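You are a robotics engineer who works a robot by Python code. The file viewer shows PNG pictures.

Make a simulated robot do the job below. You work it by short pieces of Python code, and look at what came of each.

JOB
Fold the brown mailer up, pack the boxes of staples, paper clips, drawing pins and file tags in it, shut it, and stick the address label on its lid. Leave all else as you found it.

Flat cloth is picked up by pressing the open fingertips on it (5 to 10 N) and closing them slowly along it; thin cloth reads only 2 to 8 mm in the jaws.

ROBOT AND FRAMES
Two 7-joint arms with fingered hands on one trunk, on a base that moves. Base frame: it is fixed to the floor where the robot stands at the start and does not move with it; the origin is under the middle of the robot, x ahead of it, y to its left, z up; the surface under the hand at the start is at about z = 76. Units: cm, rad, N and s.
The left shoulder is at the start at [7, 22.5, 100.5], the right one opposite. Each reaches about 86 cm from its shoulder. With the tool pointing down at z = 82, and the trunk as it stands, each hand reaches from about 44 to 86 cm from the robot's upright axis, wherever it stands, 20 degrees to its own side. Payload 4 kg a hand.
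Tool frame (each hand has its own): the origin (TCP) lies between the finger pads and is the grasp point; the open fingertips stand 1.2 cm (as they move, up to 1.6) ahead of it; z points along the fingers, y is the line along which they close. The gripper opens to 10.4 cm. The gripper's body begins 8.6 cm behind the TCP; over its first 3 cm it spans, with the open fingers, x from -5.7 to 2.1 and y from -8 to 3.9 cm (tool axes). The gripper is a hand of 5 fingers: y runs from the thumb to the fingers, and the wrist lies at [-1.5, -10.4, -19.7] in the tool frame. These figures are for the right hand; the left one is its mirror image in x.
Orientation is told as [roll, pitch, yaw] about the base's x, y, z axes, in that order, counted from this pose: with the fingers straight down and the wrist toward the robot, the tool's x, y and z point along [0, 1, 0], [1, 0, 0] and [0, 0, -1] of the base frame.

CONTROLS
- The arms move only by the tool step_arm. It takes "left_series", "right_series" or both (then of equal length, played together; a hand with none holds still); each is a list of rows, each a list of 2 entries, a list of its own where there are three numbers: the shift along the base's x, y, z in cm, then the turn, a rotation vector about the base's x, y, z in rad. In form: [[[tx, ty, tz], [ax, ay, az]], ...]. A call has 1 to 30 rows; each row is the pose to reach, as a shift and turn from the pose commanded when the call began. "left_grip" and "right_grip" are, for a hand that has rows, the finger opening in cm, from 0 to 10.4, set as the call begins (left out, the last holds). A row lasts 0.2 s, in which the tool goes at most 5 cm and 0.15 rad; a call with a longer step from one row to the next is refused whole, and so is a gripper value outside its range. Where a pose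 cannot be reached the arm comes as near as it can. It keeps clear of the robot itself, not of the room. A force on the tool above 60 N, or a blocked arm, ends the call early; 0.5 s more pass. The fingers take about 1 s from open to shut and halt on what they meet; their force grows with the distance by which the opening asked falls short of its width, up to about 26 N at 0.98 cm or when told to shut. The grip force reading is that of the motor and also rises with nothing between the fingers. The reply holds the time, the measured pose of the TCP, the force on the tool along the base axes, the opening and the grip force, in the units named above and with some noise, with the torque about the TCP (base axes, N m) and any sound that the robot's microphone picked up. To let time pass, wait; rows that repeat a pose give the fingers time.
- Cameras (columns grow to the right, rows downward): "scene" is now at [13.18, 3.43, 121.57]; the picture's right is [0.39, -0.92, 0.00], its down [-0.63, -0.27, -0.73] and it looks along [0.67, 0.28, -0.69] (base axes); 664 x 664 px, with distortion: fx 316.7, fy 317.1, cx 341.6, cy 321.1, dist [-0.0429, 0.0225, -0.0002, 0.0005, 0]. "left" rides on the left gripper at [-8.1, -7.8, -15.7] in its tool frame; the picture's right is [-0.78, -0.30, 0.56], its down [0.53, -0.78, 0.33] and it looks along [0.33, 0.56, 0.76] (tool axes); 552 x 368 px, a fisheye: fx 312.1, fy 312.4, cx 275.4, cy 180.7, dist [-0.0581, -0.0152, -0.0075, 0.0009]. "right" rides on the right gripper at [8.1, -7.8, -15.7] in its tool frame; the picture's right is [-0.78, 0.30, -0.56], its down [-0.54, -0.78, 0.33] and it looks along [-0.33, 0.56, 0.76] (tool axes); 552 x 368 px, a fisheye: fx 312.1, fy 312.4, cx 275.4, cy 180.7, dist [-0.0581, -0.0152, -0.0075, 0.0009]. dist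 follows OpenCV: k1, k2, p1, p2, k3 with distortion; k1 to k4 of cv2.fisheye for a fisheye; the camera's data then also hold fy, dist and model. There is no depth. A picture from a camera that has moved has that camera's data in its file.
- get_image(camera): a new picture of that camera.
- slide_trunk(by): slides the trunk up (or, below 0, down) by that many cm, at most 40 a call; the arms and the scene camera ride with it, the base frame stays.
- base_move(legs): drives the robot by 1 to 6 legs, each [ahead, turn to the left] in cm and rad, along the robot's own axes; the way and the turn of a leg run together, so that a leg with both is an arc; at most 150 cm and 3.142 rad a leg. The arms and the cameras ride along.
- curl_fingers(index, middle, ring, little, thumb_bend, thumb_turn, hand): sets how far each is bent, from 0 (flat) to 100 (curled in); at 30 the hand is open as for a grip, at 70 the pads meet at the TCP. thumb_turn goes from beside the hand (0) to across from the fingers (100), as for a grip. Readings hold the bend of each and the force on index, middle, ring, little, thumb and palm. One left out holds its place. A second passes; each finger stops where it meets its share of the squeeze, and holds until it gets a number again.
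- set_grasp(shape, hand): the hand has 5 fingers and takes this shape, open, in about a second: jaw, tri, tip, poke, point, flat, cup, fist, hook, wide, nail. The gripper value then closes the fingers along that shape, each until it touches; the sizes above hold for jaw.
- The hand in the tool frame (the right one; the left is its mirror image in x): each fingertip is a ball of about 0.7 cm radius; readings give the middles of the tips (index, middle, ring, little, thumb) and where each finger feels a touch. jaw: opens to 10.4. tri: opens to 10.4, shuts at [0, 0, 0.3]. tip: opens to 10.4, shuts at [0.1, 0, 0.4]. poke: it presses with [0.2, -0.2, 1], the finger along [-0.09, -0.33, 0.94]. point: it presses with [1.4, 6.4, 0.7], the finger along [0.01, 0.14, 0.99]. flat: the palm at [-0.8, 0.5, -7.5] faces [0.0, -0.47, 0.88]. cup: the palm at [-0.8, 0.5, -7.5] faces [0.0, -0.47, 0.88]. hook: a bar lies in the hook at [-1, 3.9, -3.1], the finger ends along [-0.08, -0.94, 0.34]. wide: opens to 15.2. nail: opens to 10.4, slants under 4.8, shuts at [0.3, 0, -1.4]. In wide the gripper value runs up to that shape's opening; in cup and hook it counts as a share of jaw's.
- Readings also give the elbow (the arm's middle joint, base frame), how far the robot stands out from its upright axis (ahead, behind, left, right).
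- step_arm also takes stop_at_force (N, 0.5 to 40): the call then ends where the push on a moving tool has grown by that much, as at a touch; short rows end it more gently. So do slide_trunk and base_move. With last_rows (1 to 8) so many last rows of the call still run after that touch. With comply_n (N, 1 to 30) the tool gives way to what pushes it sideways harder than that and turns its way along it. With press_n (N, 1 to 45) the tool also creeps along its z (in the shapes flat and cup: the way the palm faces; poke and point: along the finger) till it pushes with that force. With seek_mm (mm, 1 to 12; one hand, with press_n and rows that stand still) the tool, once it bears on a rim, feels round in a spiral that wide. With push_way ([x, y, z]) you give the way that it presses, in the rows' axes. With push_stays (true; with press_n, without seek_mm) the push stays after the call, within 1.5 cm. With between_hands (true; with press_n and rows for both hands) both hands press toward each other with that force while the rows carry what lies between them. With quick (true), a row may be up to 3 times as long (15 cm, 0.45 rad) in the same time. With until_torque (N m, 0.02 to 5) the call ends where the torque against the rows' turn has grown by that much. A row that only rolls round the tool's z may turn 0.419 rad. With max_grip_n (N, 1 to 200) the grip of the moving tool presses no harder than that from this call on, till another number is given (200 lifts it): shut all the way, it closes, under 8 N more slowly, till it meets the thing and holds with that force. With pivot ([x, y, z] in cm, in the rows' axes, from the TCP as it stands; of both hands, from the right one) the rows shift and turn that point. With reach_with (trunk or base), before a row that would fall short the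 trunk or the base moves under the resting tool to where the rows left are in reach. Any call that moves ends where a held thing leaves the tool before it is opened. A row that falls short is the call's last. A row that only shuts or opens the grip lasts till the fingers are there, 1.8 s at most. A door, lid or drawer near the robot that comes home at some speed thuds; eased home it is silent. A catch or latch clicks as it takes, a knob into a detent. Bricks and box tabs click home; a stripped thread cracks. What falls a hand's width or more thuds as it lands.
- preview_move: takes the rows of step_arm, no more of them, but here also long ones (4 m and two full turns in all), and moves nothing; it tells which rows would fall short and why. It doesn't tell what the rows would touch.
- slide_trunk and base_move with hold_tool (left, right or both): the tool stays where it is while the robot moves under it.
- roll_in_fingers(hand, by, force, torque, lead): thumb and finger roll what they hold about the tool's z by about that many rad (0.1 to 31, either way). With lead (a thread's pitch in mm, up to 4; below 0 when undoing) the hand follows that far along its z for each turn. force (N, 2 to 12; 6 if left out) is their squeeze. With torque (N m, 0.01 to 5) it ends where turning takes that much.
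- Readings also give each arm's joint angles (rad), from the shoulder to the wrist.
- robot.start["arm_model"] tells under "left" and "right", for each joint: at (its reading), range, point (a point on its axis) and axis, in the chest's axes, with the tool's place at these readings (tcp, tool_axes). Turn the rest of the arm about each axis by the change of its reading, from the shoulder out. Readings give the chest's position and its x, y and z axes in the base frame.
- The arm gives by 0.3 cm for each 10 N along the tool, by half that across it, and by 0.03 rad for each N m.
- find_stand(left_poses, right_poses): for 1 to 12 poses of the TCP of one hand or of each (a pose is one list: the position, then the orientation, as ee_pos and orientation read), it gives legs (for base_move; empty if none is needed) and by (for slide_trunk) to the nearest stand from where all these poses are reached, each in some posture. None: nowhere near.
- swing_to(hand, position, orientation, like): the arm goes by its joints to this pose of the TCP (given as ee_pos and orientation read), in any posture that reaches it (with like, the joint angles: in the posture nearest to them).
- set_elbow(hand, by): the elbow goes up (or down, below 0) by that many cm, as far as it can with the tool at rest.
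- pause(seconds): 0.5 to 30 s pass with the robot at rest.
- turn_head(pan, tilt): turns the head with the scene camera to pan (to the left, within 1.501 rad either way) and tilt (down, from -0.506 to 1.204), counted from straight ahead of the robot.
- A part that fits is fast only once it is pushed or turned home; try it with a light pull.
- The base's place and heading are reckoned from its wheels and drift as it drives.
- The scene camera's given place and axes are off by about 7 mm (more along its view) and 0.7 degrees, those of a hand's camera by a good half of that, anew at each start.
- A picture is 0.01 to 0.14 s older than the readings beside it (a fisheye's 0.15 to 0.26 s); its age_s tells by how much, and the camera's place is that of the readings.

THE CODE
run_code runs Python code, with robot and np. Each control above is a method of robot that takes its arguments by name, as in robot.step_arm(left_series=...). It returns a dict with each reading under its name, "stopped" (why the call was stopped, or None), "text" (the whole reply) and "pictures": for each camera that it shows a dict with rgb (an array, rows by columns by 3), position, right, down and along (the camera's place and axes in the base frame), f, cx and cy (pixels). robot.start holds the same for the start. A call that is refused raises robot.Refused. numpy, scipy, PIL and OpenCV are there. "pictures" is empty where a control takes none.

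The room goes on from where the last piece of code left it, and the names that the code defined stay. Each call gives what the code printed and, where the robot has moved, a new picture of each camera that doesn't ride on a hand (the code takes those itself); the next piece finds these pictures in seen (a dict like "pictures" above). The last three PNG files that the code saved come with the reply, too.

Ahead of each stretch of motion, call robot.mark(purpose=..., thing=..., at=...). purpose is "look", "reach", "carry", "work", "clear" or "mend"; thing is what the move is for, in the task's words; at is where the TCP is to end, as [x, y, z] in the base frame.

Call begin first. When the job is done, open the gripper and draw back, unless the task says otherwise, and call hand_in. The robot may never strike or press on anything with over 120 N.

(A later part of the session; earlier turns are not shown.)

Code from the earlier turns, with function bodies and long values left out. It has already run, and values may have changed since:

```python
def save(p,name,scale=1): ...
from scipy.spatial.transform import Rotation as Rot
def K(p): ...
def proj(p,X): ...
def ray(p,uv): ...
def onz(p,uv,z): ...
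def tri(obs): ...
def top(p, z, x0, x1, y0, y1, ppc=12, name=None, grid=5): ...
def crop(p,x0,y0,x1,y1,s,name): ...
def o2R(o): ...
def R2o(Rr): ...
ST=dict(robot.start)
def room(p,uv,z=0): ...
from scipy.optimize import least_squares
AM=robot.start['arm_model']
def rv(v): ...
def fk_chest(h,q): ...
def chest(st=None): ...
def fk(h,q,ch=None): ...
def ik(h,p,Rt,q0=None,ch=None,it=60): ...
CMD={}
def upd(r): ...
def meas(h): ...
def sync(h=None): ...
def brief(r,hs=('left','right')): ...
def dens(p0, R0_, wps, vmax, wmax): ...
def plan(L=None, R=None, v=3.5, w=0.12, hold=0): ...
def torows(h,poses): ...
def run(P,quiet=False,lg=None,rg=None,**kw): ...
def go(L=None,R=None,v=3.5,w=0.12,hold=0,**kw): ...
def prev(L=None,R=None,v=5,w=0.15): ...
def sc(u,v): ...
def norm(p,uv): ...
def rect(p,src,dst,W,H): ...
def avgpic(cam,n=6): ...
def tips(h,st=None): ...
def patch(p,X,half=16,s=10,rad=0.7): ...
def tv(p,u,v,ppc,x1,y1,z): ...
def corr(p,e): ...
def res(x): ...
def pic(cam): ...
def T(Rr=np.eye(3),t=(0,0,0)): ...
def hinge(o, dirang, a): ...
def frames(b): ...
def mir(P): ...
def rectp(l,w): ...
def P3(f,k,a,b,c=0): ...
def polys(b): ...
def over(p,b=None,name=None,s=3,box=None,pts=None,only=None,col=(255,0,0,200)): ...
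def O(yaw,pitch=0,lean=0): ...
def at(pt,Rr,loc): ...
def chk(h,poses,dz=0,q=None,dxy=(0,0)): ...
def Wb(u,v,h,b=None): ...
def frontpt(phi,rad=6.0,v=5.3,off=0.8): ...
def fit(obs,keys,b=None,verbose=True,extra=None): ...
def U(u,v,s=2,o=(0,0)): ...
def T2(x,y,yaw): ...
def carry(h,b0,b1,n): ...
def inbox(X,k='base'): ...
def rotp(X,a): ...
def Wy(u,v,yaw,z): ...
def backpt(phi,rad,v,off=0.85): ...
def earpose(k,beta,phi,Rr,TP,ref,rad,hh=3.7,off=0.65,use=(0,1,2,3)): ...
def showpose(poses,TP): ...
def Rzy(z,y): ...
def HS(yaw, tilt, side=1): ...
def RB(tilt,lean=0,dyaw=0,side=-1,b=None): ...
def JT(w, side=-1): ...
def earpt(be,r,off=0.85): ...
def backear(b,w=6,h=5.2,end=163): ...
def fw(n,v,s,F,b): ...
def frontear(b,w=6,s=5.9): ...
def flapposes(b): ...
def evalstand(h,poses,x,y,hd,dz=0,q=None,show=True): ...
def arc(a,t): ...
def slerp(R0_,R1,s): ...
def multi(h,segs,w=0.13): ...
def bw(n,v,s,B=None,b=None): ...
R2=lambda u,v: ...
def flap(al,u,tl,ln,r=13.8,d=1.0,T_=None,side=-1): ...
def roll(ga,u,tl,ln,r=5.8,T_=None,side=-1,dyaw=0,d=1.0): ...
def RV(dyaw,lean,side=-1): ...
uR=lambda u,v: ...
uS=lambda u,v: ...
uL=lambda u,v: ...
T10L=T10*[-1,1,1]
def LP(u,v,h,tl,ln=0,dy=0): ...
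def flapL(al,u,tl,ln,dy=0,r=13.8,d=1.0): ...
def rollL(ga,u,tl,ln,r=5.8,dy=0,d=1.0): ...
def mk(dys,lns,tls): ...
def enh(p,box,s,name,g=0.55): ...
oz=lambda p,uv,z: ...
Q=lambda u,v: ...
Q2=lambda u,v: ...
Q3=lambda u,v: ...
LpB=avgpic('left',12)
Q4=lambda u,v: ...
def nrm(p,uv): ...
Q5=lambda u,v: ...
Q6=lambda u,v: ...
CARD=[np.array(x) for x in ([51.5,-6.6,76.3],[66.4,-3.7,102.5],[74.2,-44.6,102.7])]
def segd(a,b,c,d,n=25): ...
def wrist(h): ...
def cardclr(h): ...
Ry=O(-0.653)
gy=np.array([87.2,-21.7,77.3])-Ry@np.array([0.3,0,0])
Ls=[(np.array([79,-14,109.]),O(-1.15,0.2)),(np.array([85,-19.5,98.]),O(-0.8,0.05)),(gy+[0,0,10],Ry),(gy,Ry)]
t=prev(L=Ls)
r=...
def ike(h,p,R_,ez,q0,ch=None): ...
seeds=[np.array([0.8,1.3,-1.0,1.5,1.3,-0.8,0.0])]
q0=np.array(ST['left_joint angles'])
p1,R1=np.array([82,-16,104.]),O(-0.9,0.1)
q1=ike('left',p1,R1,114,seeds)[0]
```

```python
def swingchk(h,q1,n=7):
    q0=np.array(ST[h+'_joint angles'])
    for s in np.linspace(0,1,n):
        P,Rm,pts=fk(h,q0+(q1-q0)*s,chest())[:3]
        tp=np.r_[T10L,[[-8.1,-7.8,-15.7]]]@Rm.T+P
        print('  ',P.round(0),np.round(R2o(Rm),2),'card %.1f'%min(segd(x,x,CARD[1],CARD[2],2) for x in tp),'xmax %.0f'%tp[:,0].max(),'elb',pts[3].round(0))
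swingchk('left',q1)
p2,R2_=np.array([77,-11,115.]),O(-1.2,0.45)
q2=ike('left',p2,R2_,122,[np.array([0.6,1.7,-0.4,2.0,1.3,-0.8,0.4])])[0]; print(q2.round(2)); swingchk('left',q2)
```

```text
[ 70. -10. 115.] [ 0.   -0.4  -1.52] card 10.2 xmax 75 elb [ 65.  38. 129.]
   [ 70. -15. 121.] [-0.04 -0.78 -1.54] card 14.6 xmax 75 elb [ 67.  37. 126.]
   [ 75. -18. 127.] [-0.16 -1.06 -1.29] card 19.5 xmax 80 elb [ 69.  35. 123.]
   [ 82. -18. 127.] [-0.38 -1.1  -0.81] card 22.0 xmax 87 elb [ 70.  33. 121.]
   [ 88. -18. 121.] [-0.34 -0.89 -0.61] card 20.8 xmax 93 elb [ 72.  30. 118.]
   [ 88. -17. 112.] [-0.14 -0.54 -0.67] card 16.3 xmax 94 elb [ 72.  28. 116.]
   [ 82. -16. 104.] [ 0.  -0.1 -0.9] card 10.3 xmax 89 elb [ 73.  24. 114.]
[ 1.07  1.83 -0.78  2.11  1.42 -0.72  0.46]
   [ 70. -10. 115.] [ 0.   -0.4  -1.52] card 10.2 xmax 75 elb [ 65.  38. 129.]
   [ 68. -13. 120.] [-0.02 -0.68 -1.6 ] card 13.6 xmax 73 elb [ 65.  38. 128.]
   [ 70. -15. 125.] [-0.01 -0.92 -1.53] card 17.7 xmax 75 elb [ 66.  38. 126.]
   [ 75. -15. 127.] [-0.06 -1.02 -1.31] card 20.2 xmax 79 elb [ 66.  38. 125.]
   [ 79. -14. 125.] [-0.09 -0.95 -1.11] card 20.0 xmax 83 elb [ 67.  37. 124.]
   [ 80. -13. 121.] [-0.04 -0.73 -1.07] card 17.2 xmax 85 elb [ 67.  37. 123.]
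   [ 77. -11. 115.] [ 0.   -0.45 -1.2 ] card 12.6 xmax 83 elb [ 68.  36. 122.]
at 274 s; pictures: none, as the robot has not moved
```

```python
robot.mark(purpose='reach',thing='box of file tags',at=list(map(float,gy.round(1))))
r=upd(robot.swing_to(hand='left',position=list(map(float,p2)),orientation=list(map(float,R2o(R2_))),like=list(map(float,q2)))); brief(r,['left']); sync('left'); print(cardclr('left'))
Ls=[(np.array([82,-16,105.]),O(-0.9,0.15)),(np.array([85.5,-20,96.]),O(-0.72,0.02)),(gy+[0,0,9],Ry),(gy,Ry)]
t=prev(L=Ls)
if 'short' not in t:
    r=upd(robot.set_grasp(shape='wide',hand='left')); print(r['left_fingertips'],r['left_width'])
    r=go(L=Ls[:3],v=4,w=0.13,lg=13.6,hold=1); print(cardclr('left'),r['left_fingertips'])
    Lp=avgpic('left',6); Yc=[np.array([87.2,-21.7,77.8])+rv([0,0,-0.653])@np.array([a*5.5,b*2.35,0]) for a,b in((1,1),(1,-1),(-1,-1),(-1,1))]
    over(Lp,name='l.png',s=2.5,pts=Yc,only=[])
```

```text
t=278.3 stopped=None
 l p=[77.14, -10.98, 115.02] o=[0.002, -0.455, -1.197] F=[-0.1, -0.2, 0.3] T=[0.0, 0.02, 0.0] w=6.57 ff=[0.0, 0.1, 0.0, 0.1, 0.1, 0.1] q=[1.05, 1.84, -0.77, 2.11, 1.42, -0.71, 0.47]
(np.float64(28.1), array([ 68.,  37., 122.]), array([ 72.,   6., 128.]))
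every row is in reach
left fingertips at the last pose, as now bent (base frame): [[89.6, -24.8, 76.9], [90.6, -23.5, 76.9], [91.7, -22.1, 77.3], [92.8, -21.1, 78.4], [83.7, -19.5, 77.0]]
[[-0.62, 8.24, -1.34], [1.09, 8.01, -1.1], [2.77, 8.12, -1.49], [4.52, 7.35, -3.46], [-0.11, -8.26, -1.41]] 15.04
t=281.9 stopped=None
 l p=[86.9, -21.72, 86.35] o=[-0.005, 0.005, -0.659] F=[0.2, 0.5, -0.7] T=[0.01, -0.02, -0.02] w=13.58 ff=[0.0, 0.0, 0.1, 0.0, 0.1, 0.0] q=[0.88, 1.04, -0.9, 1.38, 0.78, -1.1, 0.83]
 ! left joints allow a turn about the tool's z of: [1.571, -1.745]
(np.float64(11.0), array([ 72.,  16., 107.]), array([ 80., -14., 106.])) [[-0.6, 7.47, -0.78], [1.17, 7.53, -0.68], [2.77, 7.64, -0.99], [4.3, 7.0, -2.74], [0.02, -7.58, -0.93]]
Traceback (most recent call last):
  File "code129", line 8, in <module>
    Lp=avgpic('left',6); Yc=[np.array([87.2,-21.7,77.8])+rv([0,0,-0.653])@np.array([a*5.5,b*2.35,0]) for a,b in((1,1),(1,-1),(-1,-1),(-1,1))]
  File "code7", line 16, in avgpic
    ps=[pic(cam) for i in range(n)]; p=dict(ps[-1]); p['rgb']=np.mean([q['rgb'] for q in ps],0).astype(np.uint8); return p
        ~~~^^^^^
  File "code12", line 3, in pic
    def pic(cam): return corr(robot.get_image(camera=cam)['pictures'][cam],ECAM[cam])
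                         ~~~~^^^^^^^^^^^^^^^^^^^^^^^^^^^^^^^^^^^^^^^^^^^^^^^^^^^^^^^^
  File "code11", line 19, in corr
    q=dict(p); M=Rm(p); q['position']=p['position']+e[:3]@M; M2=rv(e[3:])@M
                 ~~^^^
TypeError: 'numpy.ndarray' object is not callable
at 282 s; pictures: scene
```

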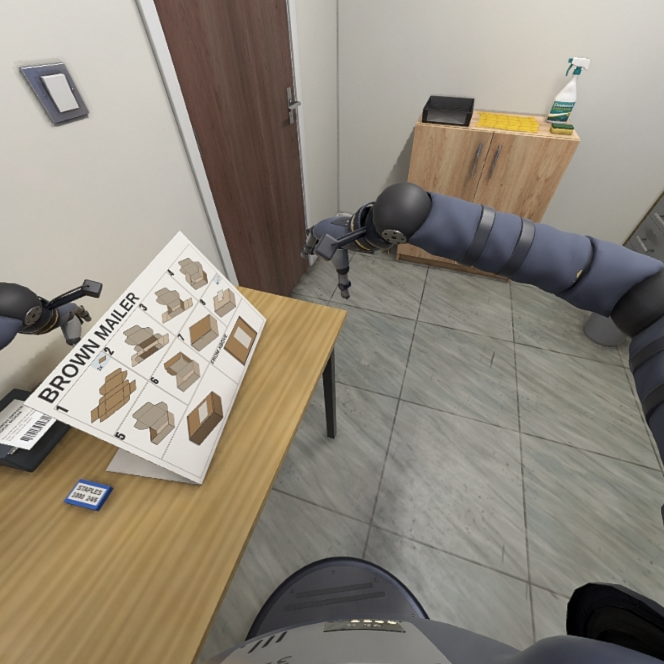

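```python
def Rm(p): return np.array([p['right'],p['down'],p['along']],float)
Lp=avgpic('left',6); Yc=[np.array([87.2,-21.7,77.8])+rv([0,0,-0.653])@np.array([a*5.5,b*2.35,0]) for a,b in((1,1),(1,-1),(-1,-1),(-1,1))]
over(Lp,name='l.png',s=2.5,pts=Yc,only=[])
```

```text
at 282 s; pictures: l.png
```

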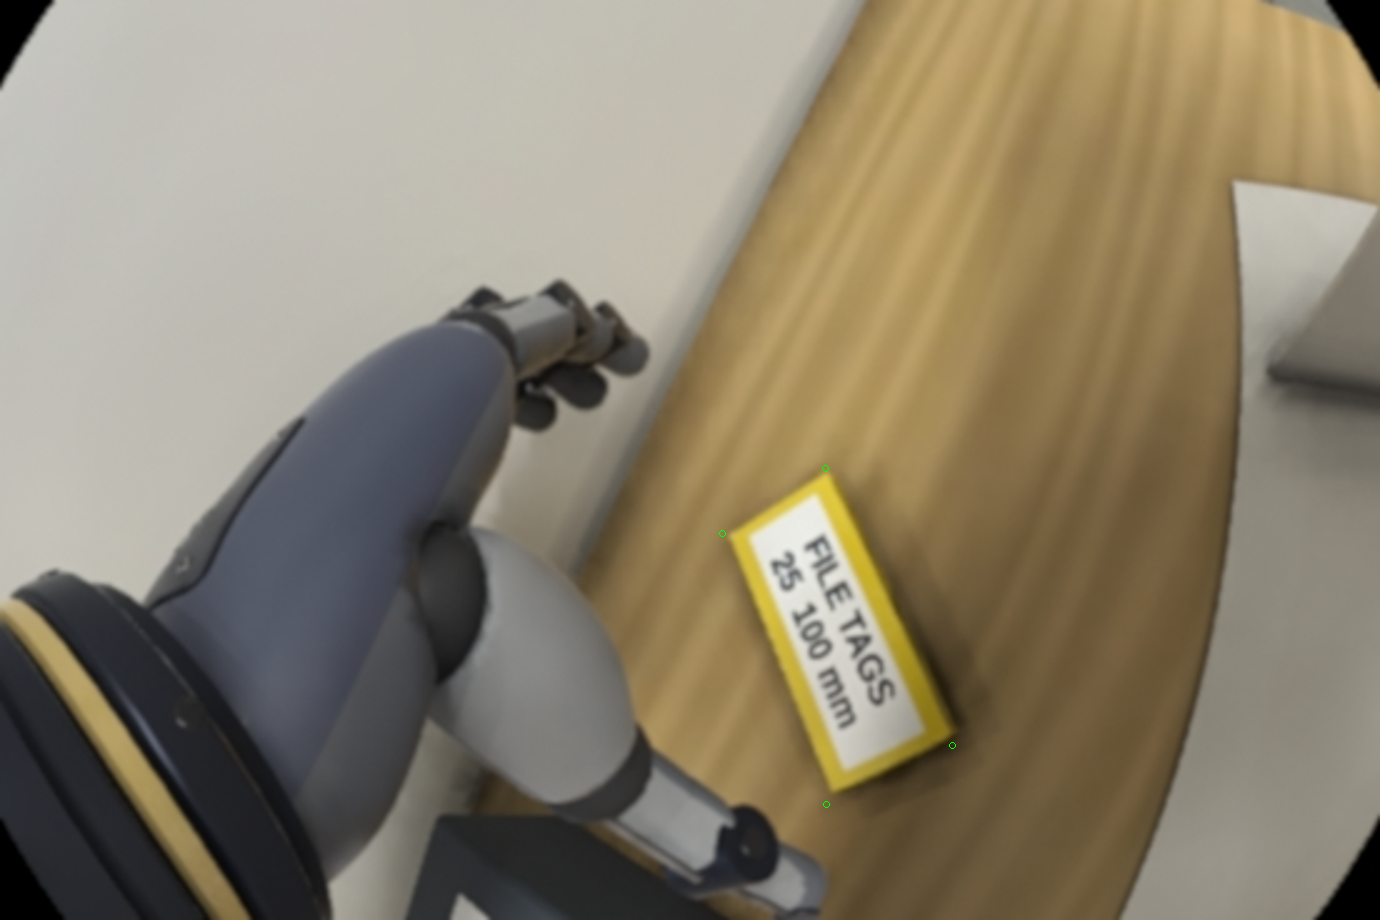

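```python
ya=[(345,203),(948,405),(795,727),(198,485)]; yb=[(829,472),(954,735),(835,793),(728,535)]
for a,b in zip(ya,yb): print(tri([(LpB,Q5(*a)),(Lp,R2(*b))]))
for z in (77.2,77.5):
    Yq=np.array([oz(Lp,R2(*q),z) for q in yb]); print(Yq.mean(0).round(2),np.linalg.norm(Yq-np.roll(Yq,1,0),axis=1).round(2),np.arctan2(*(Yq[0]+Yq[3]-Yq[1]-Yq[2])[1::-1]))
```

```text
(array([ 90.01054728, -26.81867034,  77.86134974]), [np.float64(0.1038167671738221), np.float64(0.10381676717379652)])
(array([ 81.64701738, -20.48267771,  77.28828699]), [np.float64(0.004627381619131225), np.float64(0.004627381619130264)])
(array([ 84.55226106, -16.75753328,  76.93170265]), [np.float64(0.043498765574158604), np.float64(0.04349876557418067)])
(array([ 93.06514703, -23.23090224,  77.51371377]), [np.float64(0.09372432594645826), np.float64(0.0937243259464568)])
[ 87.38 -21.86  77.2 ] [ 4.69 10.75  4.56 10.84] -0.6359827615833347
[ 87.24 -21.88  77.5 ] [ 4.63 10.62  4.5  10.71] -0.6359827615833351
at 282 s; pictures: none, as the robot has not moved
```

```python
Ry=O(-0.64); gy=np.array([87.28,-21.87,77.2])-Ry@np.array([0.3,0,0])
r=go(L=[(gy+[0,0,2],Ry),(gy,Ry)],v=2.5,lg=13.0,hold=1); print(tips('left').round(2),cardclr('left'))
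r=go(L=[(gy,Ry)],hold=3,lg=0,max_grip_n=12); print(tips('left').round(2), r['left_touch'])
Lp=pic('left'); save(Lp,'l.png',2)
```

```text
t=283.2 stopped=None
 l p=[86.99, -22.13, 76.99] o=[-0.005, 0.008, -0.643] F=[-0.2, -0.2, -0.4] T=[0.02, 0.0, 0.0] w=12.93 ff=[0.1, 0.0, 0.0, 0.0, 0.0, 0.0] q=[0.78, 0.92, -0.92, 1.21, 0.68, -0.92, 0.88]
 ! left joints allow a turn about the tool's z of: [1.222, -1.396]
[[ 92.33 -26.94  77.47]
 [ 93.45 -25.5   77.35]
 [ 94.48 -24.14  77.76]
 [ 95.14 -22.81  79.87]
 [ 81.16 -17.76  77.65]] (np.float64(9.6), array([ 70.,  14., 103.]), array([ 80., -15.,  97.]))
t=285.3 stopped=None
 l p=[86.97, -22.06, 77.32] o=[-0.006, 0.011, -0.644] F=[-1.3, 0.3, 3.9] T=[0.16, 0.14, -0.04] w=9.72 ff=[4.6, 4.8, 2.0, 0.0, 12.6, 0.0] q=[0.78, 0.93, -0.92, 1.21, 0.69, -0.93, 0.87]
 ! left joints allow a turn about the tool's z of: [1.222, -1.396]
[[ 91.12 -25.98  76.94]
 [ 92.15 -24.53  76.84]
 [ 93.13 -23.22  77.24]
 [ 93.64 -21.7   78.86]
 [ 81.95 -18.34  77.33]] [[-0.59, 5.12, -0.24], [1.07, 5.16, 0.38], [2.82, 5.04, 0.04], None, [-0.13, -5.58, 0.09]]
at 285 s; pictures: scene, l.png
```

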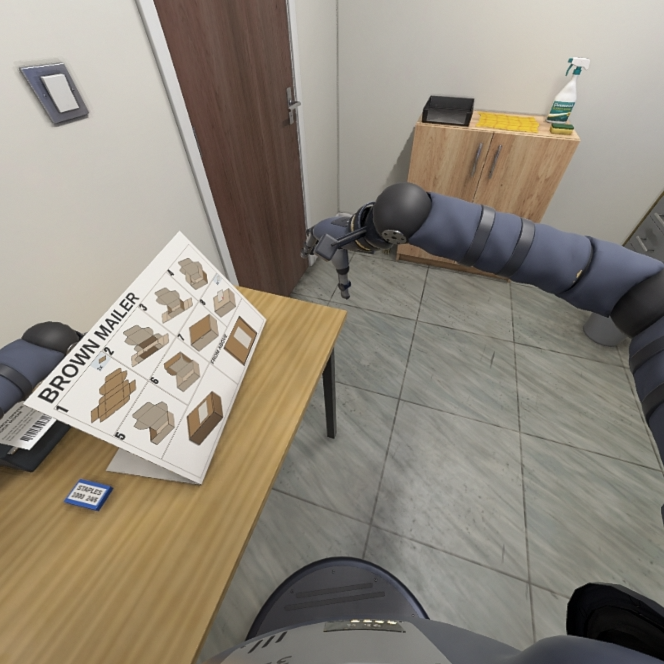

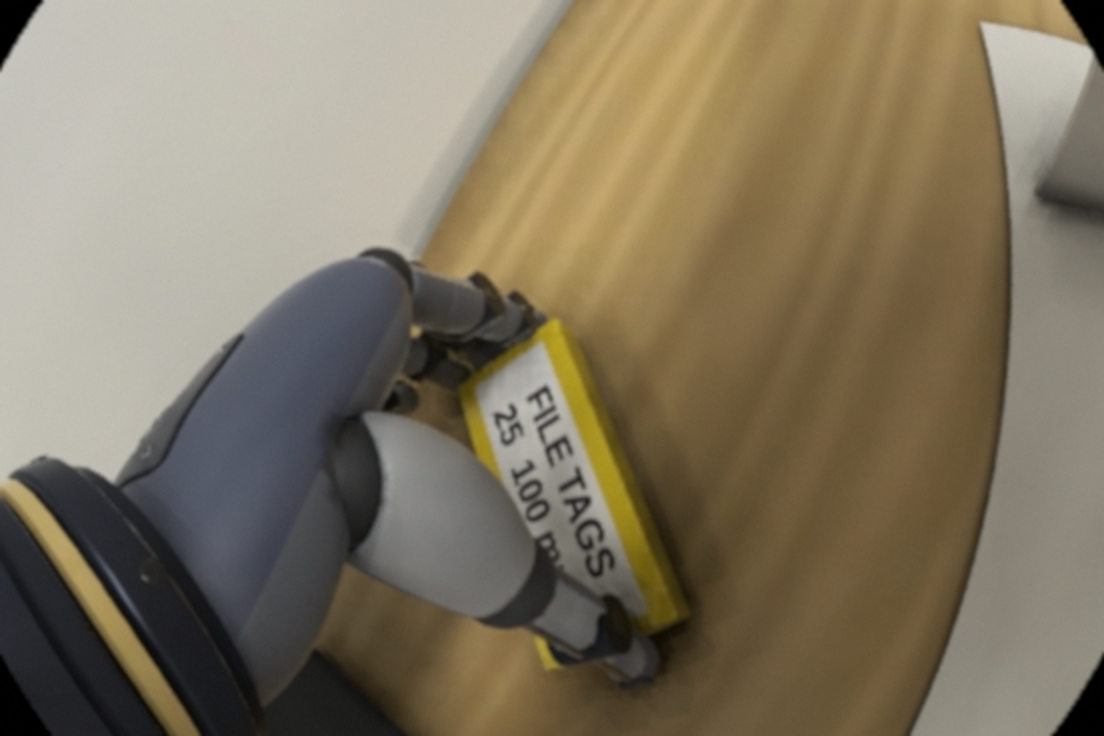

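```python
robot.mark(purpose='carry',thing='box of file tags',at=[48.7,39.5,77.6])
r=go(L=[(gy+[0,0,3],Ry)],v=1.0,quiet=True); print(r['left_finger forces'],r['left_width'],r['left_ft_force'],r['stopped'])
def rob2w(x,y,z):
    bx,by,bh=ST['robot x, y, heading']; return np.array([bx+x*np.cos(bh)-y*np.sin(bh),by+x*np.sin(bh)+y*np.cos(bh),z])
hd=ST['robot x, y, heading'][2]
if r['left_finger forces'][4]>6 and not r['stopped']:
    Ls=[(gy+[0,0,10],Ry),(np.array([85.5,-19.5,97.]),O(-0.8,0.0)),(np.array([81,-14.5,107.]),O(-1.2,0.05)),(np.array([71,-7,112.5]),O(-1.7,0.1))]
    Rs=[(rob2w(44,-26,103),O(hd+0.1,0.2))]
    t=prev(L=Ls,R=Rs)
    if 'short' not in t:
        r=go(L=Ls,R=Rs,v=4,w=0.13); print(cardclr('left'))
        Lp=pic('left'); save(Lp,'l.png',2)
def arcend(s,legs):
    x,y,h=s
    for d,a in legs:
        c=d if abs(a)<1e-6 else 2*d/a*np.sin(a/2); x+=c*np.cos(h+a/2); y+=c*np.sin(h+a/2); h+=a
    return np.array([x,y,h])
s0=np.array(ST['robot x, y, heading'])
for a1 in (0.3,0.5,0.7,0.9,1.1,1.3):
    s=least_squares(lambda d:arcend(s0,[[d[0],a1],[d[1],-s0[2]-a1]])[:2]-[15,39],[-30,20]); print(a1,s.x.round(1),arcend(s0,[[s.x[0],a1]]).round(2))
```

```text
[4.4, 5.2, 2.5, 0.0, 10.9, 0.0] 9.72 [0.3, -0.3, 0.6] None
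every row is in reach
left fingertips at the last pose, as now bent (base frame): [[69.5, -12.5, 112.7], [71.2, -12.7, 112.6], [72.8, -12.9, 113.0], [74.5, -12.5, 114.5], [71.6, -1.0, 111.8]]
right fingertips at the last pose, as now bent (base frame): [[15.0, -40.2, 104.1], [13.6, -41.2, 104.0], [12.1, -42.0, 104.4], [10.5, -42.2, 106.2], [8.7, -30.6, 101.8]]
t=290.0 stopped=None
 l p=[70.81, -6.96, 112.33] o=[0.001, -0.093, -1.702] F=[0.3, 0.0, 0.6] T=[0.0, 0.01, -0.04] w=9.97 ff=[3.6, 4.8, 2.6, 0.0, 10.5, 0.0] q=[1.07, 1.72, -0.68, 2.0, 1.97, -1.18, -0.22]
 r p=[11.33, -35.54, 103.3] o=[-0.003, -0.2, -1.047] F=[0.9, 0.2, -0.4] T=[0.03, 0.03, 0.01] w=9.81 ff=[0.1, 0.0, 0.0, 0.0, 0.0, 0.0] q=[1.39, 1.44, -1.24, 2.5, 0.96, -1.21, 1.05]
 ! left joints allow a turn about the tool's z of: [1.396, -1.396]
 ! right joints allow a turn about the tool's z of: [0.0, -4.014]
(np.float64(30.6), array([ 70.,  34., 121.]), array([ 74.,   5., 131.]))
0.3 [-38.5  21.1] [-3.64 47.38 -0.84]
0.5 [-40.7  24.7] [-7.98 46.68 -0.64]
0.7 [-42.8  28. ] [-12.1   45.13  -0.45]
0.9 [-44.6  31.1] [-15.83  42.8   -0.24]
1.1 [-46.1  34. ] [-19.03  39.77  -0.04]
1.3 [-47.3  36.7] [-21.55  36.16   0.16]
at 290 s; pictures: scene, l.png
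```

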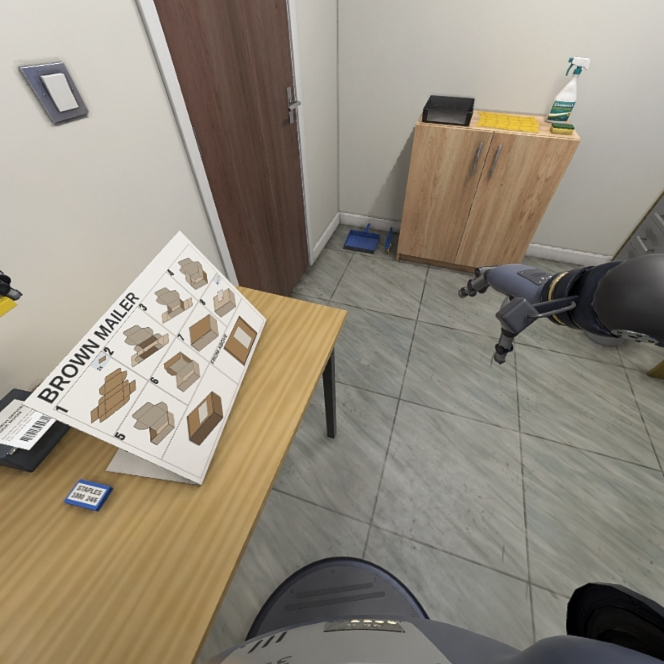

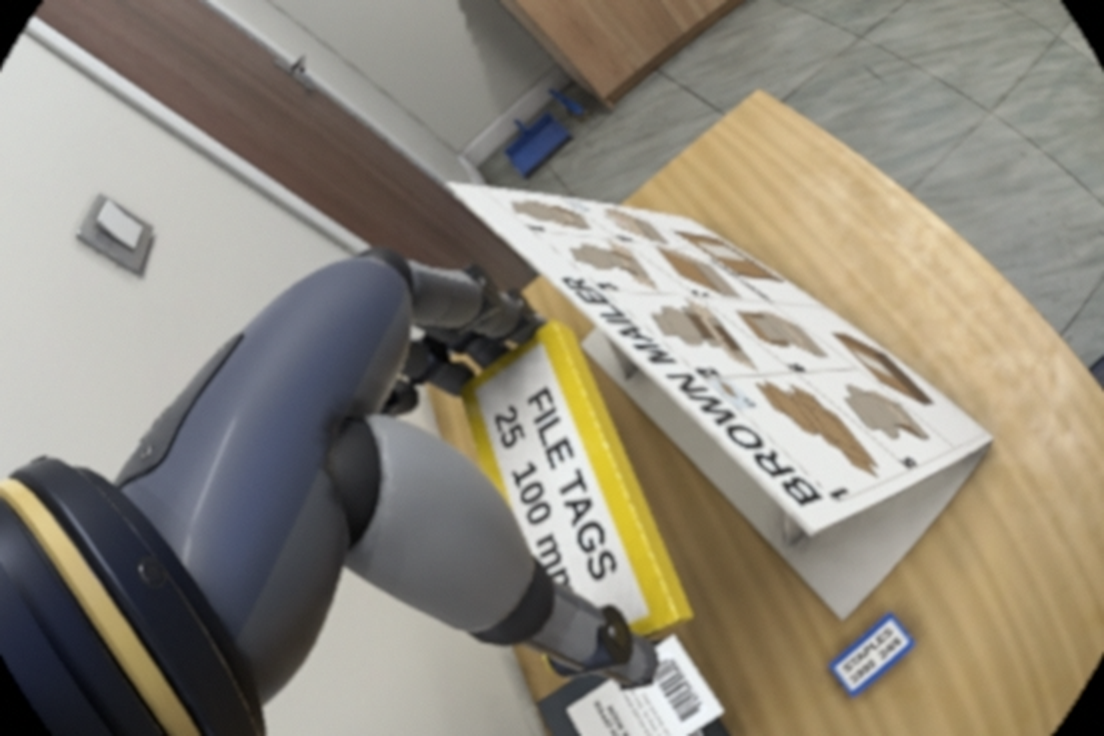

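```python
LpC=avgpic('left',8); SC=avgpic('scene',8)
a1=0.2; s=least_squares(lambda d:arcend(s0,[[d[0],a1],[d[1],-s0[2]-a1]])[:2]-[15,38.5],[-30,20]); print(s.x)
r=upd(robot.base_move(legs=[[float(s.x[0]),a1],[float(s.x[1]),float(-s0[2]-a1)]])); brief(r); print(r['text'].split('trunk travel')[1]); sync()
S=avgpic('scene',8); over(S,name='s.png',s=2); Rp=avgpic('right',6); save(Rp,'r.png',2.5); Lp=pic('left'); over(Lp,name='l.png',s=2)
```

```text
[-36.44349364  18.67922842]
t=294.9 stopped=None
 l p=[57.63, 77.5, 112.46] o=[0.0, -0.098, -0.56] F=[-1.0, -0.1, -1.0] T=[0.01, 0.02, 0.0] w=10.01 ff=[3.2, 4.6, 3.1, 0.0, 10.0, 0.0] q=[1.07, 1.72, -0.68, 1.99, 1.96, -1.18, -0.22]
 r p=[59.12, 11.61, 103.45] o=[-0.001, -0.2, 0.098] F=[0.5, -0.8, 0.0] T=[0.05, 0.0, -0.01] w=9.81 ff=[0.0, 0.1, 0.1, 0.0, 0.0, 0.0] q=[1.39, 1.44, -1.23, 2.5, 0.97, -1.21, 1.05]
 left (down, up): [-66.8, 27.2]
robot x, y, heading: [15.36, 38.15, 0.002]
stands out: [51.1, 27.0, 61.9, 61.8]
chest position: [15.37, 38.15, 117.36]
chest axes: [[1.0, -0.0034, 0.0004], [0.0034, 1.0, 0.0003], [-0.0004, -0.0003, 1.0]]
head pan, tilt: [-0.098, 0.801]
at 295 s; pictures: scene, s.png, r.png, l.png
```

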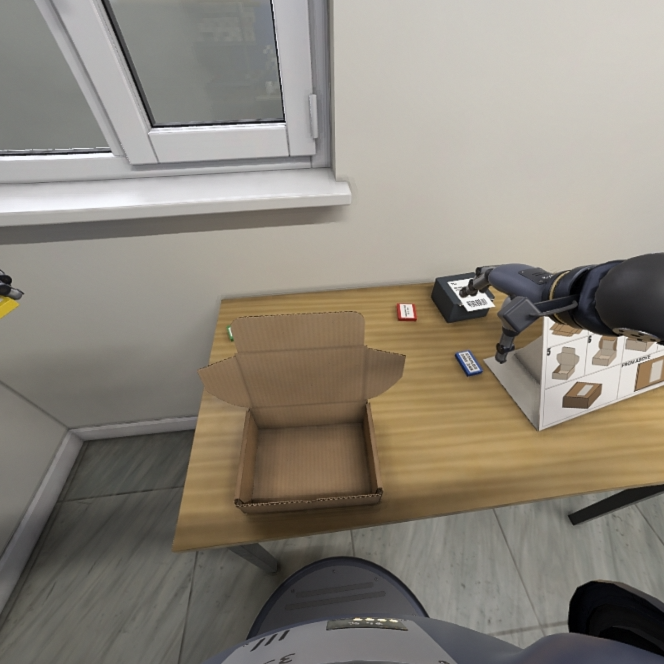

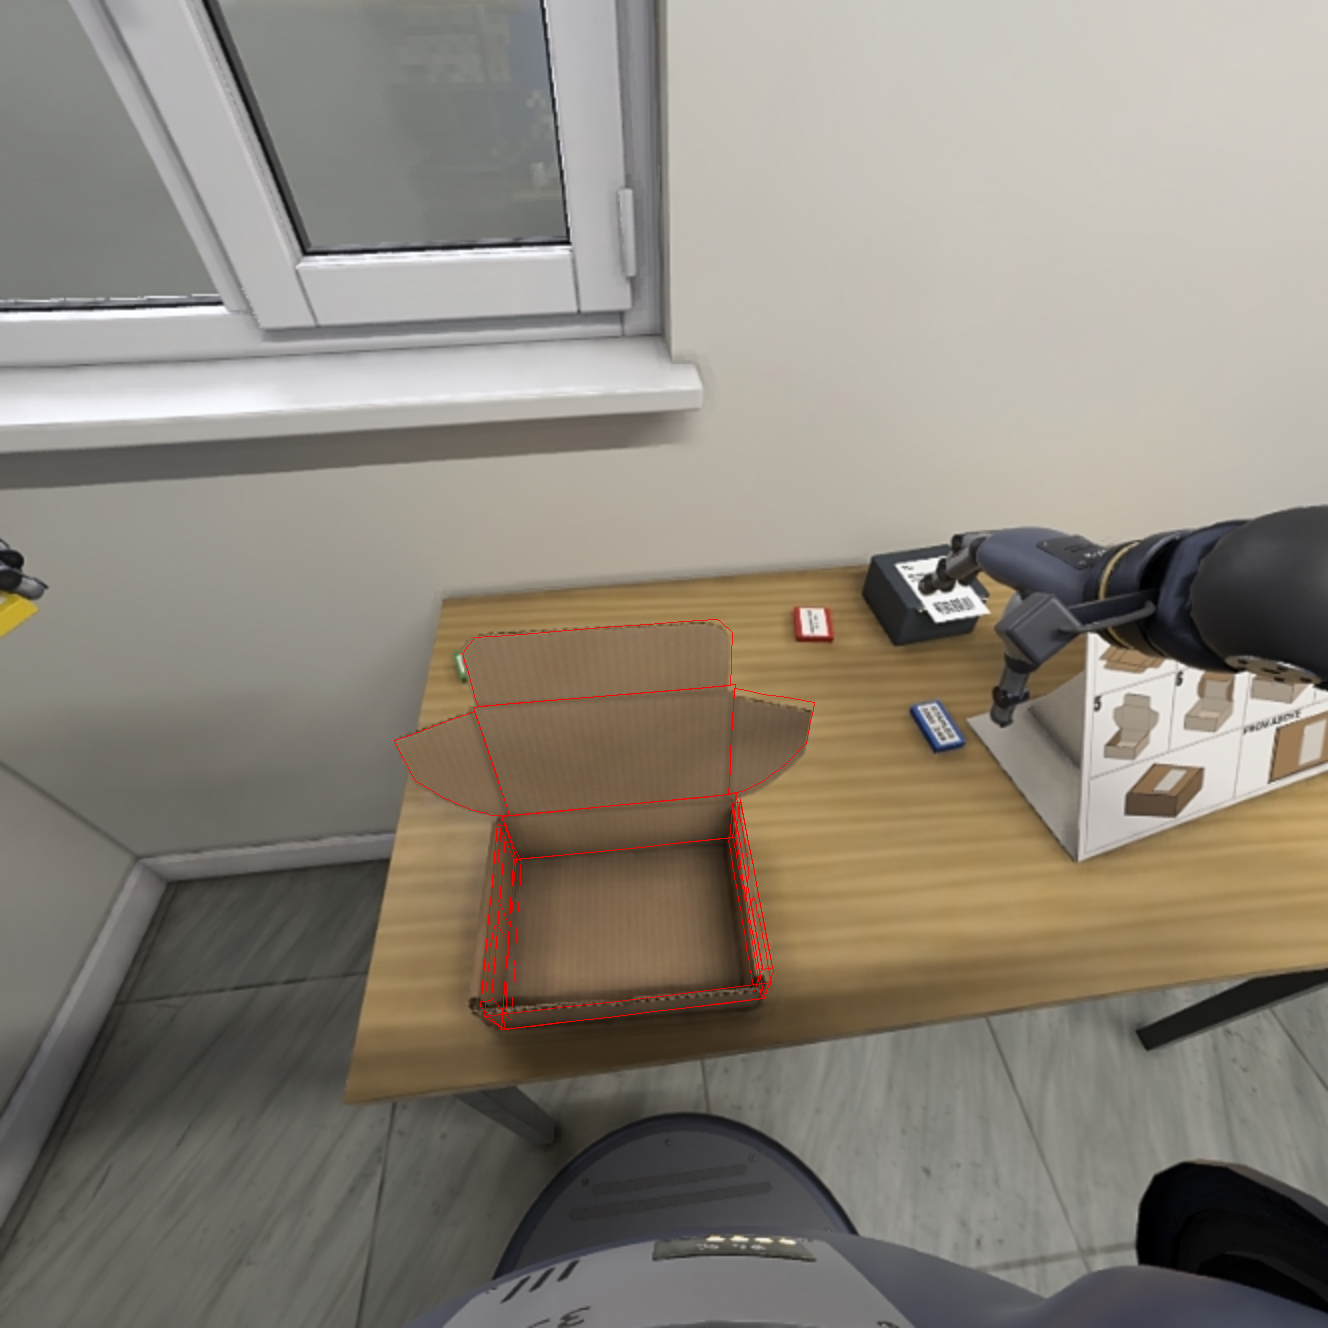

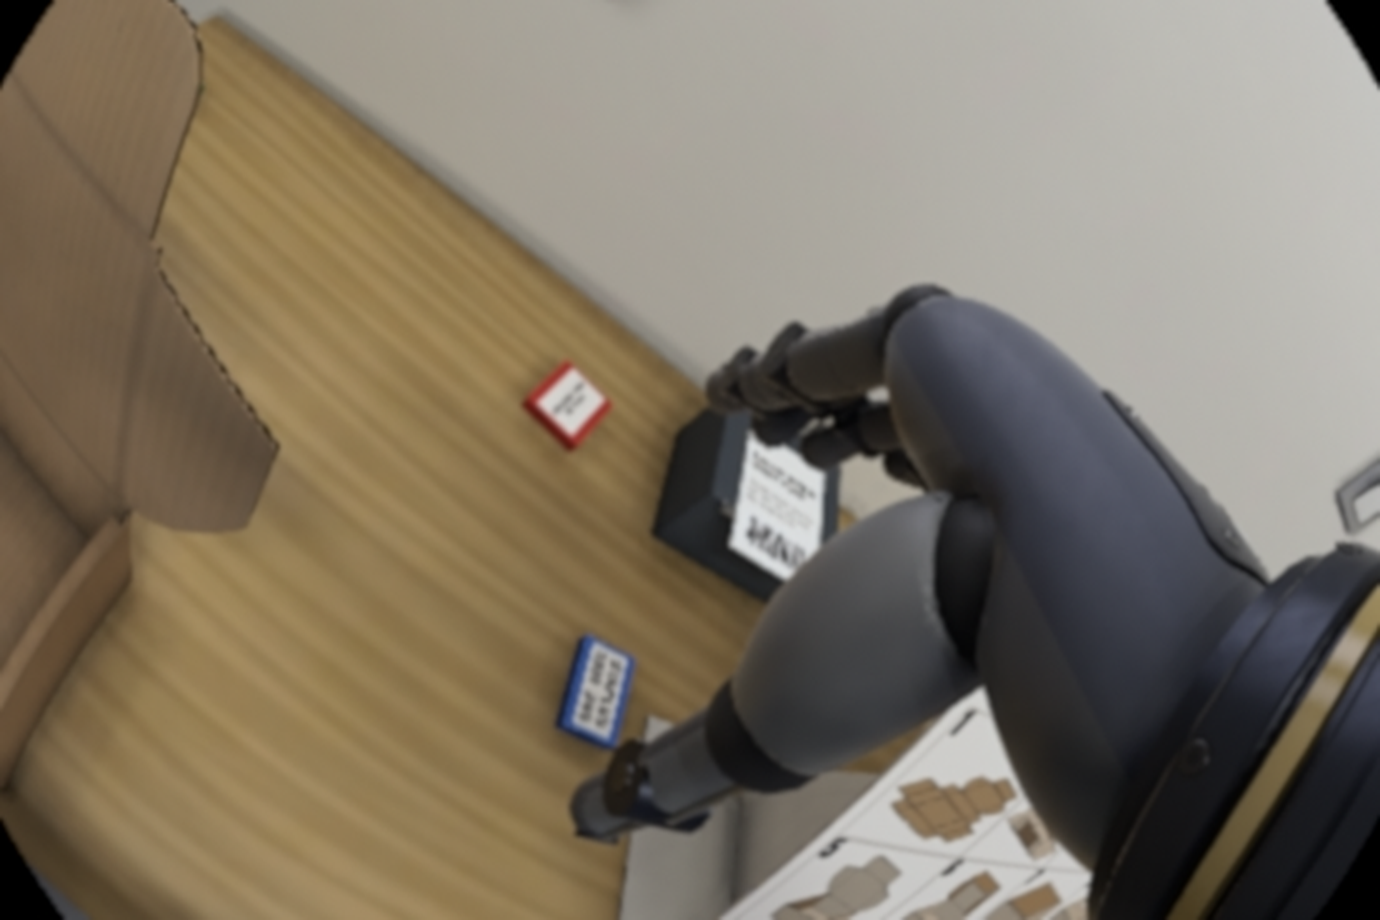

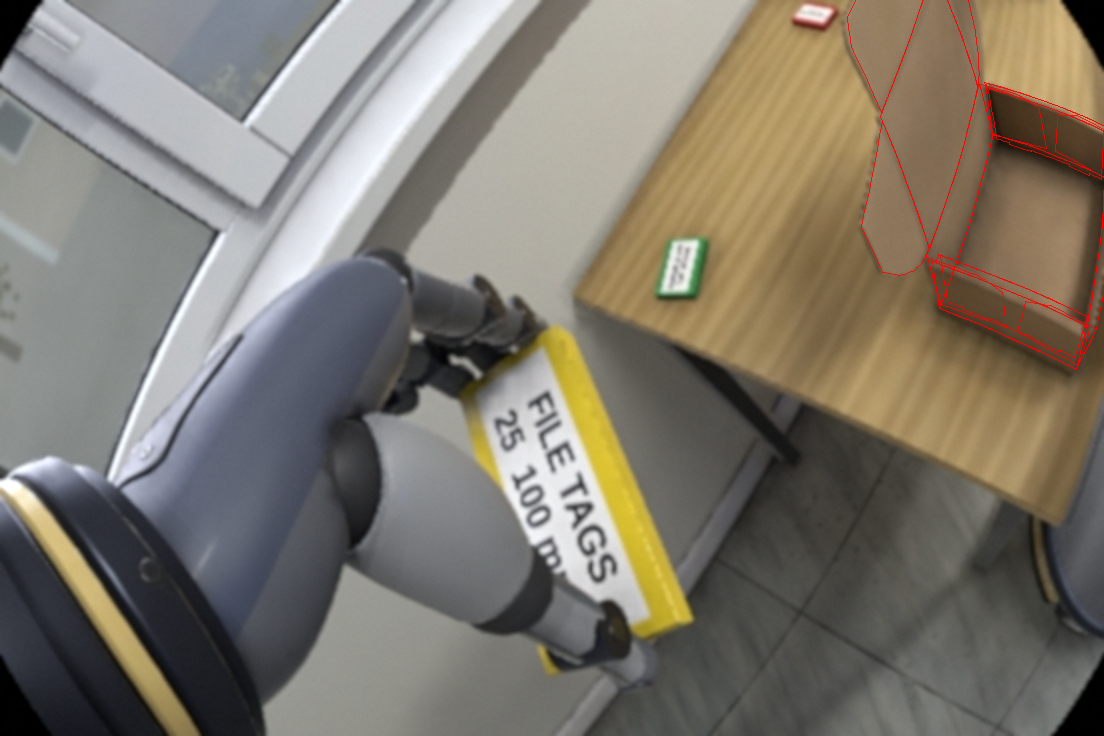

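```python
SD=S; RpD=avgpic('right',8); LpD=avgpic('left',8)
over(S,name='s.png',s=6,box=(185,300,420,530)); crop(RpD,200,130,350,310,7,'r.png'); crop(LpD,315,105,370,160,14,'l.png')
print('room corner',oz(S,U(165,880,2),0),oz(S,U(0,1240,2),0))
```

```text
room corner [ 99.56390853 146.88625082   0.        ] [ 42.18672758 144.33082116   0.        ]
at 295 s; pictures: s.png, r.png, l.png
```

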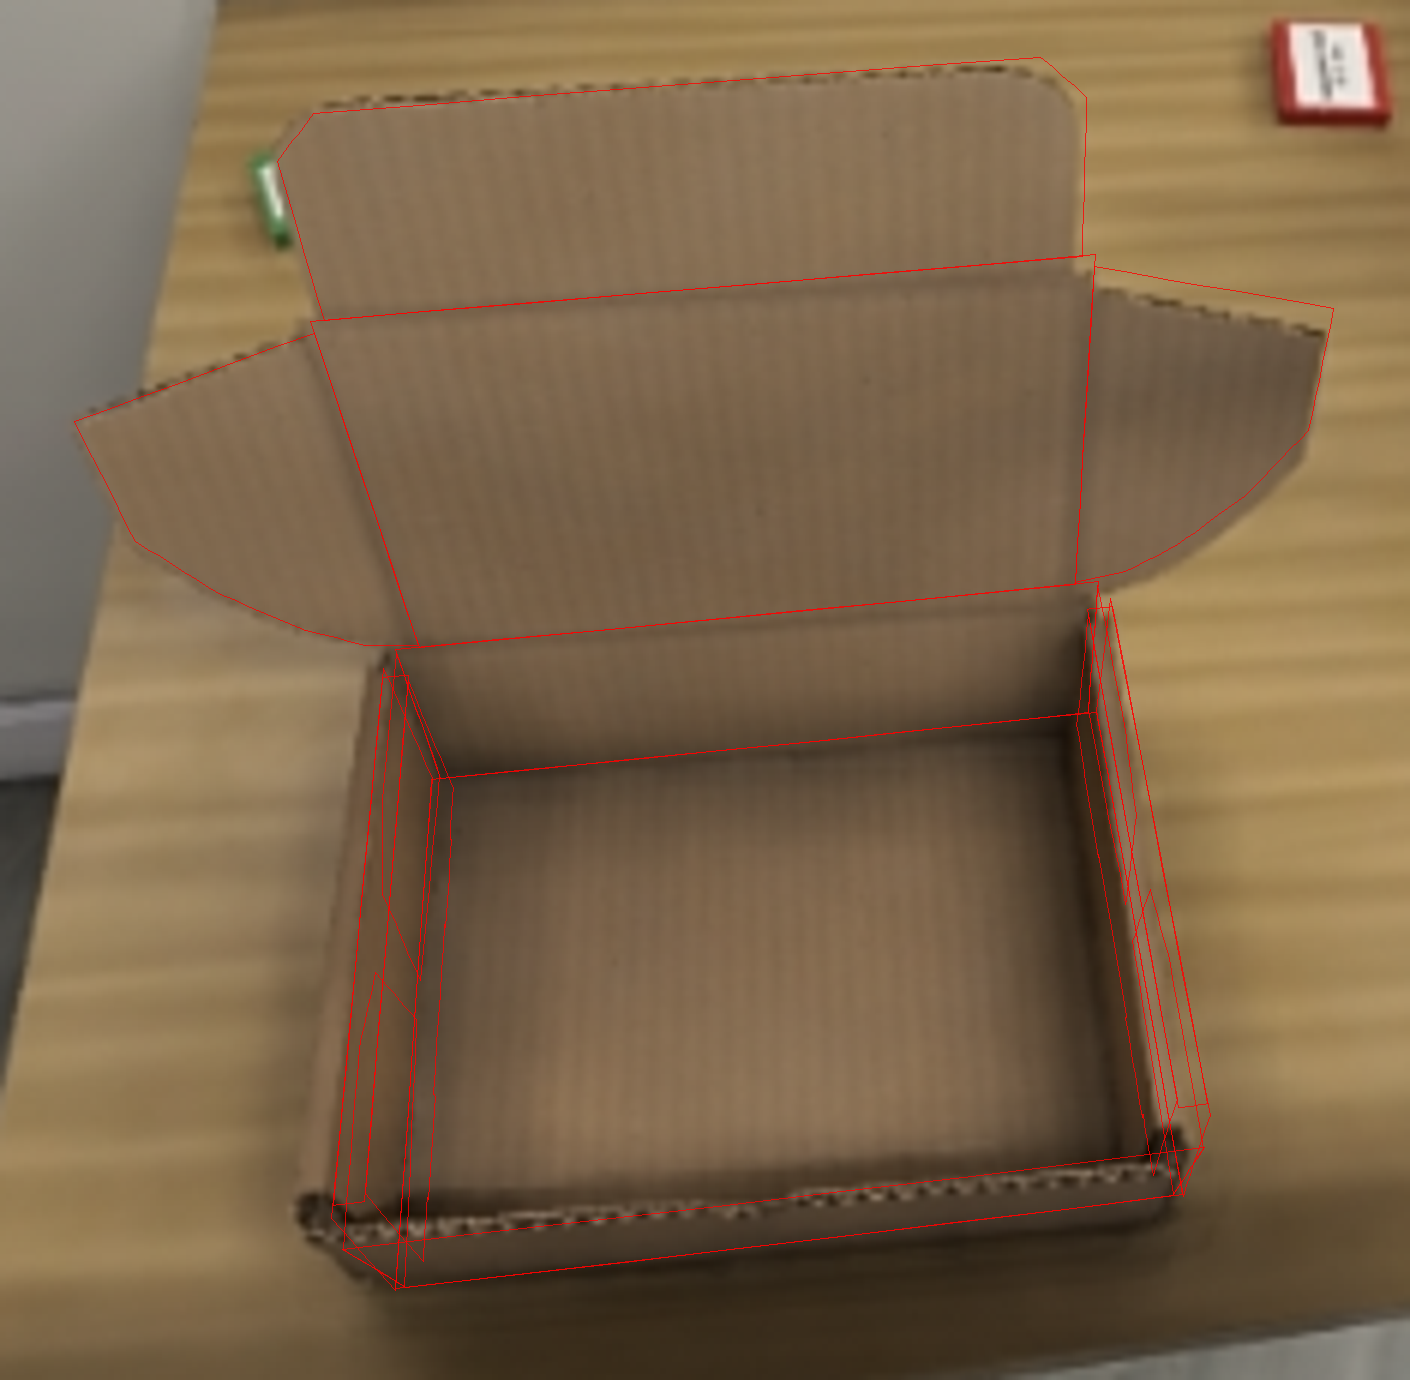

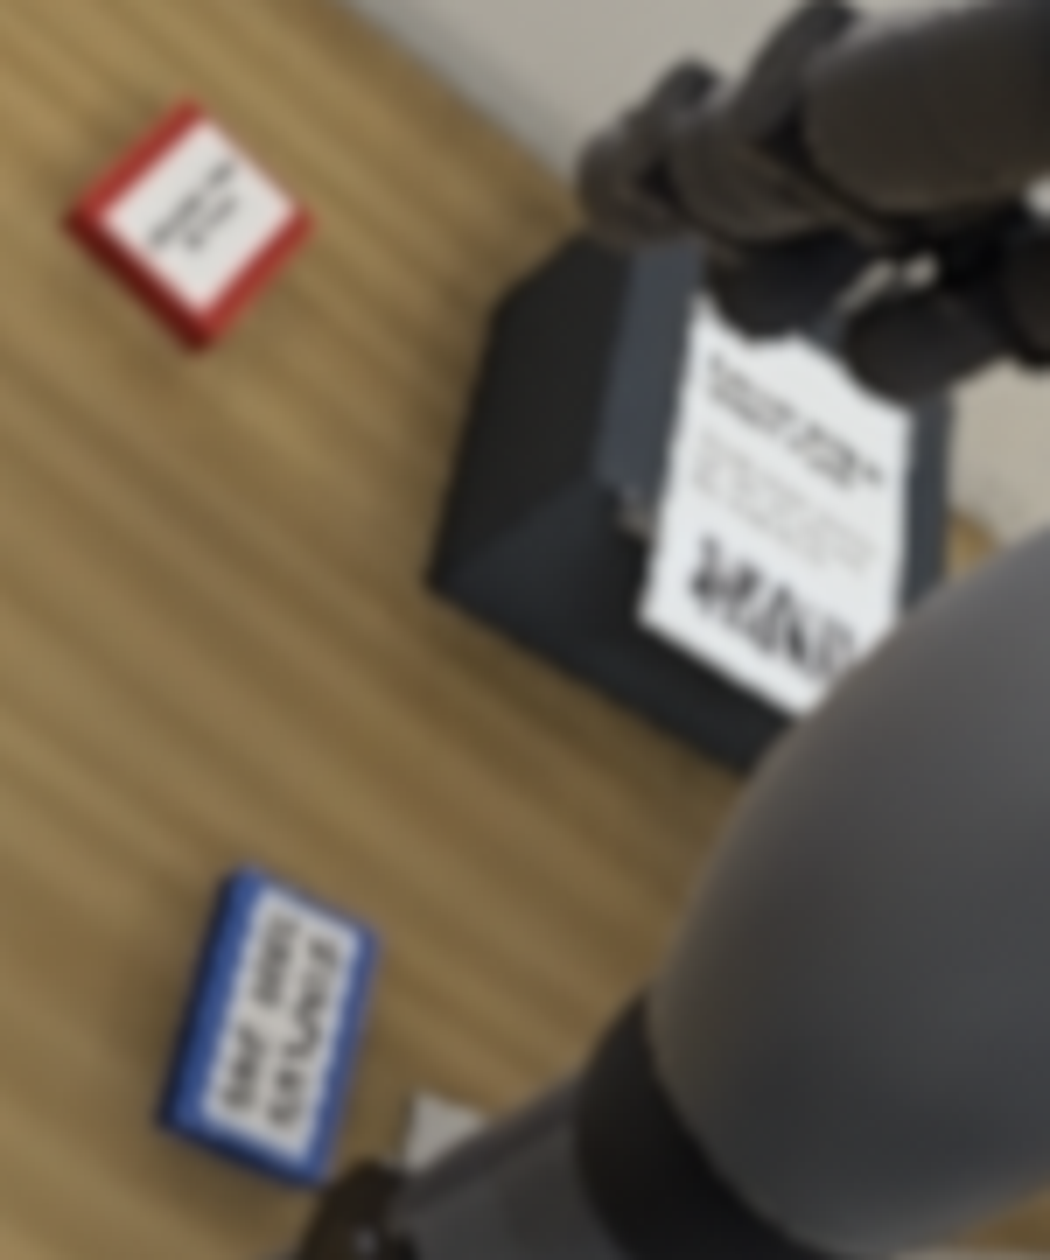

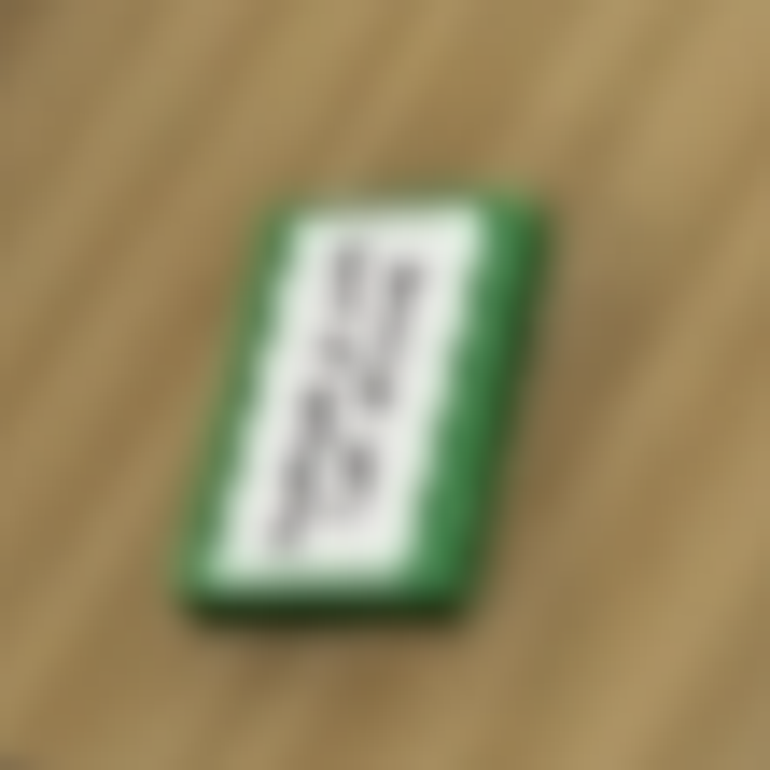

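```python
QS=lambda u,v:U(u,v,6,(185,300))
obs=[(S,'Ftl',QS(315,1238)),(S,'Ftr',QS(1178,1166)),(S,'ll',QS(297,320)),(S,'lr',QS(1090,272)),(S,('dL',7.0,-11.9),QS(75,416)),(S,('dR',7.0,11.9),QS(1328,331)),(S,'hl',QS(408,648)),(S,'hr',QS(1072,600)),(S,'nl',QS(705,1207)),(S,'nr',QS(787,1201))]
BOX=fit(obs,['x','y','yaw','F','lid','dL','dR'])
QR=lambda u,v:U(u,v,7,(200,130))
def quad(p,uvs,z):
    Yq=np.array([oz(p,q,z) for q in uvs]); a=Yq[0]+Yq[3]-Yq[1]-Yq[2]; b=Yq[0]+Yq[1]-Yq[2]-Yq[3]
    print(Yq.mean(0).round(2),'len01 %.2f yaw %.3f | len03 %.2f yaw %.3f'%(np.linalg.norm(a)/2,np.arctan2(a[1],a[0]),np.linalg.norm(b)/2,np.arctan2(b[1],b[0]))); return Yq
red=quad(RpD,[QR(*q) for q in [(188,97),(72,213),(205,338),(318,215)]],77.4)
quad(S,[QS(*q) for q in [(1272,20),(1282,110),(1392,112),(1381,24)]],77.4)
blue=quad(RpD,[QR(*q) for q in [(243,862),(175,1125),(322,1182),(381,932)]],77.5)
QL=lambda u,v:U(u,v,14,(315,105))
green=quad(LpD,[QL(*q) for q in [(172,590),(460,590),(535,188),(262,195)]],77.5)
print('label fl',tri([(RpD,QR(640,618)),(S,np.array([467.3,311.2]))]))
over(S,name='s.png',s=6,box=(185,300,420,530)); crop(S,420,260,520,390,10,'s2.png')
```

```text
{'x': 51.016, 'y': 40.052, 'yaw': -0.03, 'F': 86.144, 'lid': -0.354, 'dL': 0.959, 'dR': -0.495} res [0.5 0.2 1.1 0.4 1.3 0.6 0.3 0.5 0.5 0.4]
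[88.18 12.12 77.4 ] len01 6.20 yaw -0.154 | len03 4.68 yaw 1.458
[88.61 12.22 77.4 ] len01 5.84 yaw -0.170 | len03 5.01 yaw 1.422
[69.67  1.64 77.5 ] len01 6.50 yaw 0.126 | len03 3.74 yaw 1.721
[87.05 56.51 77.5 ] len01 5.03 yaw 0.313 | len03 7.24 yaw 1.951
label fl (array([82.89903519, -1.9176315 , 81.02158496]), [np.float64(0.09454584627750531), np.float64(0.09454584627749389)])
at 295 s; pictures: s.png, s2.png
```

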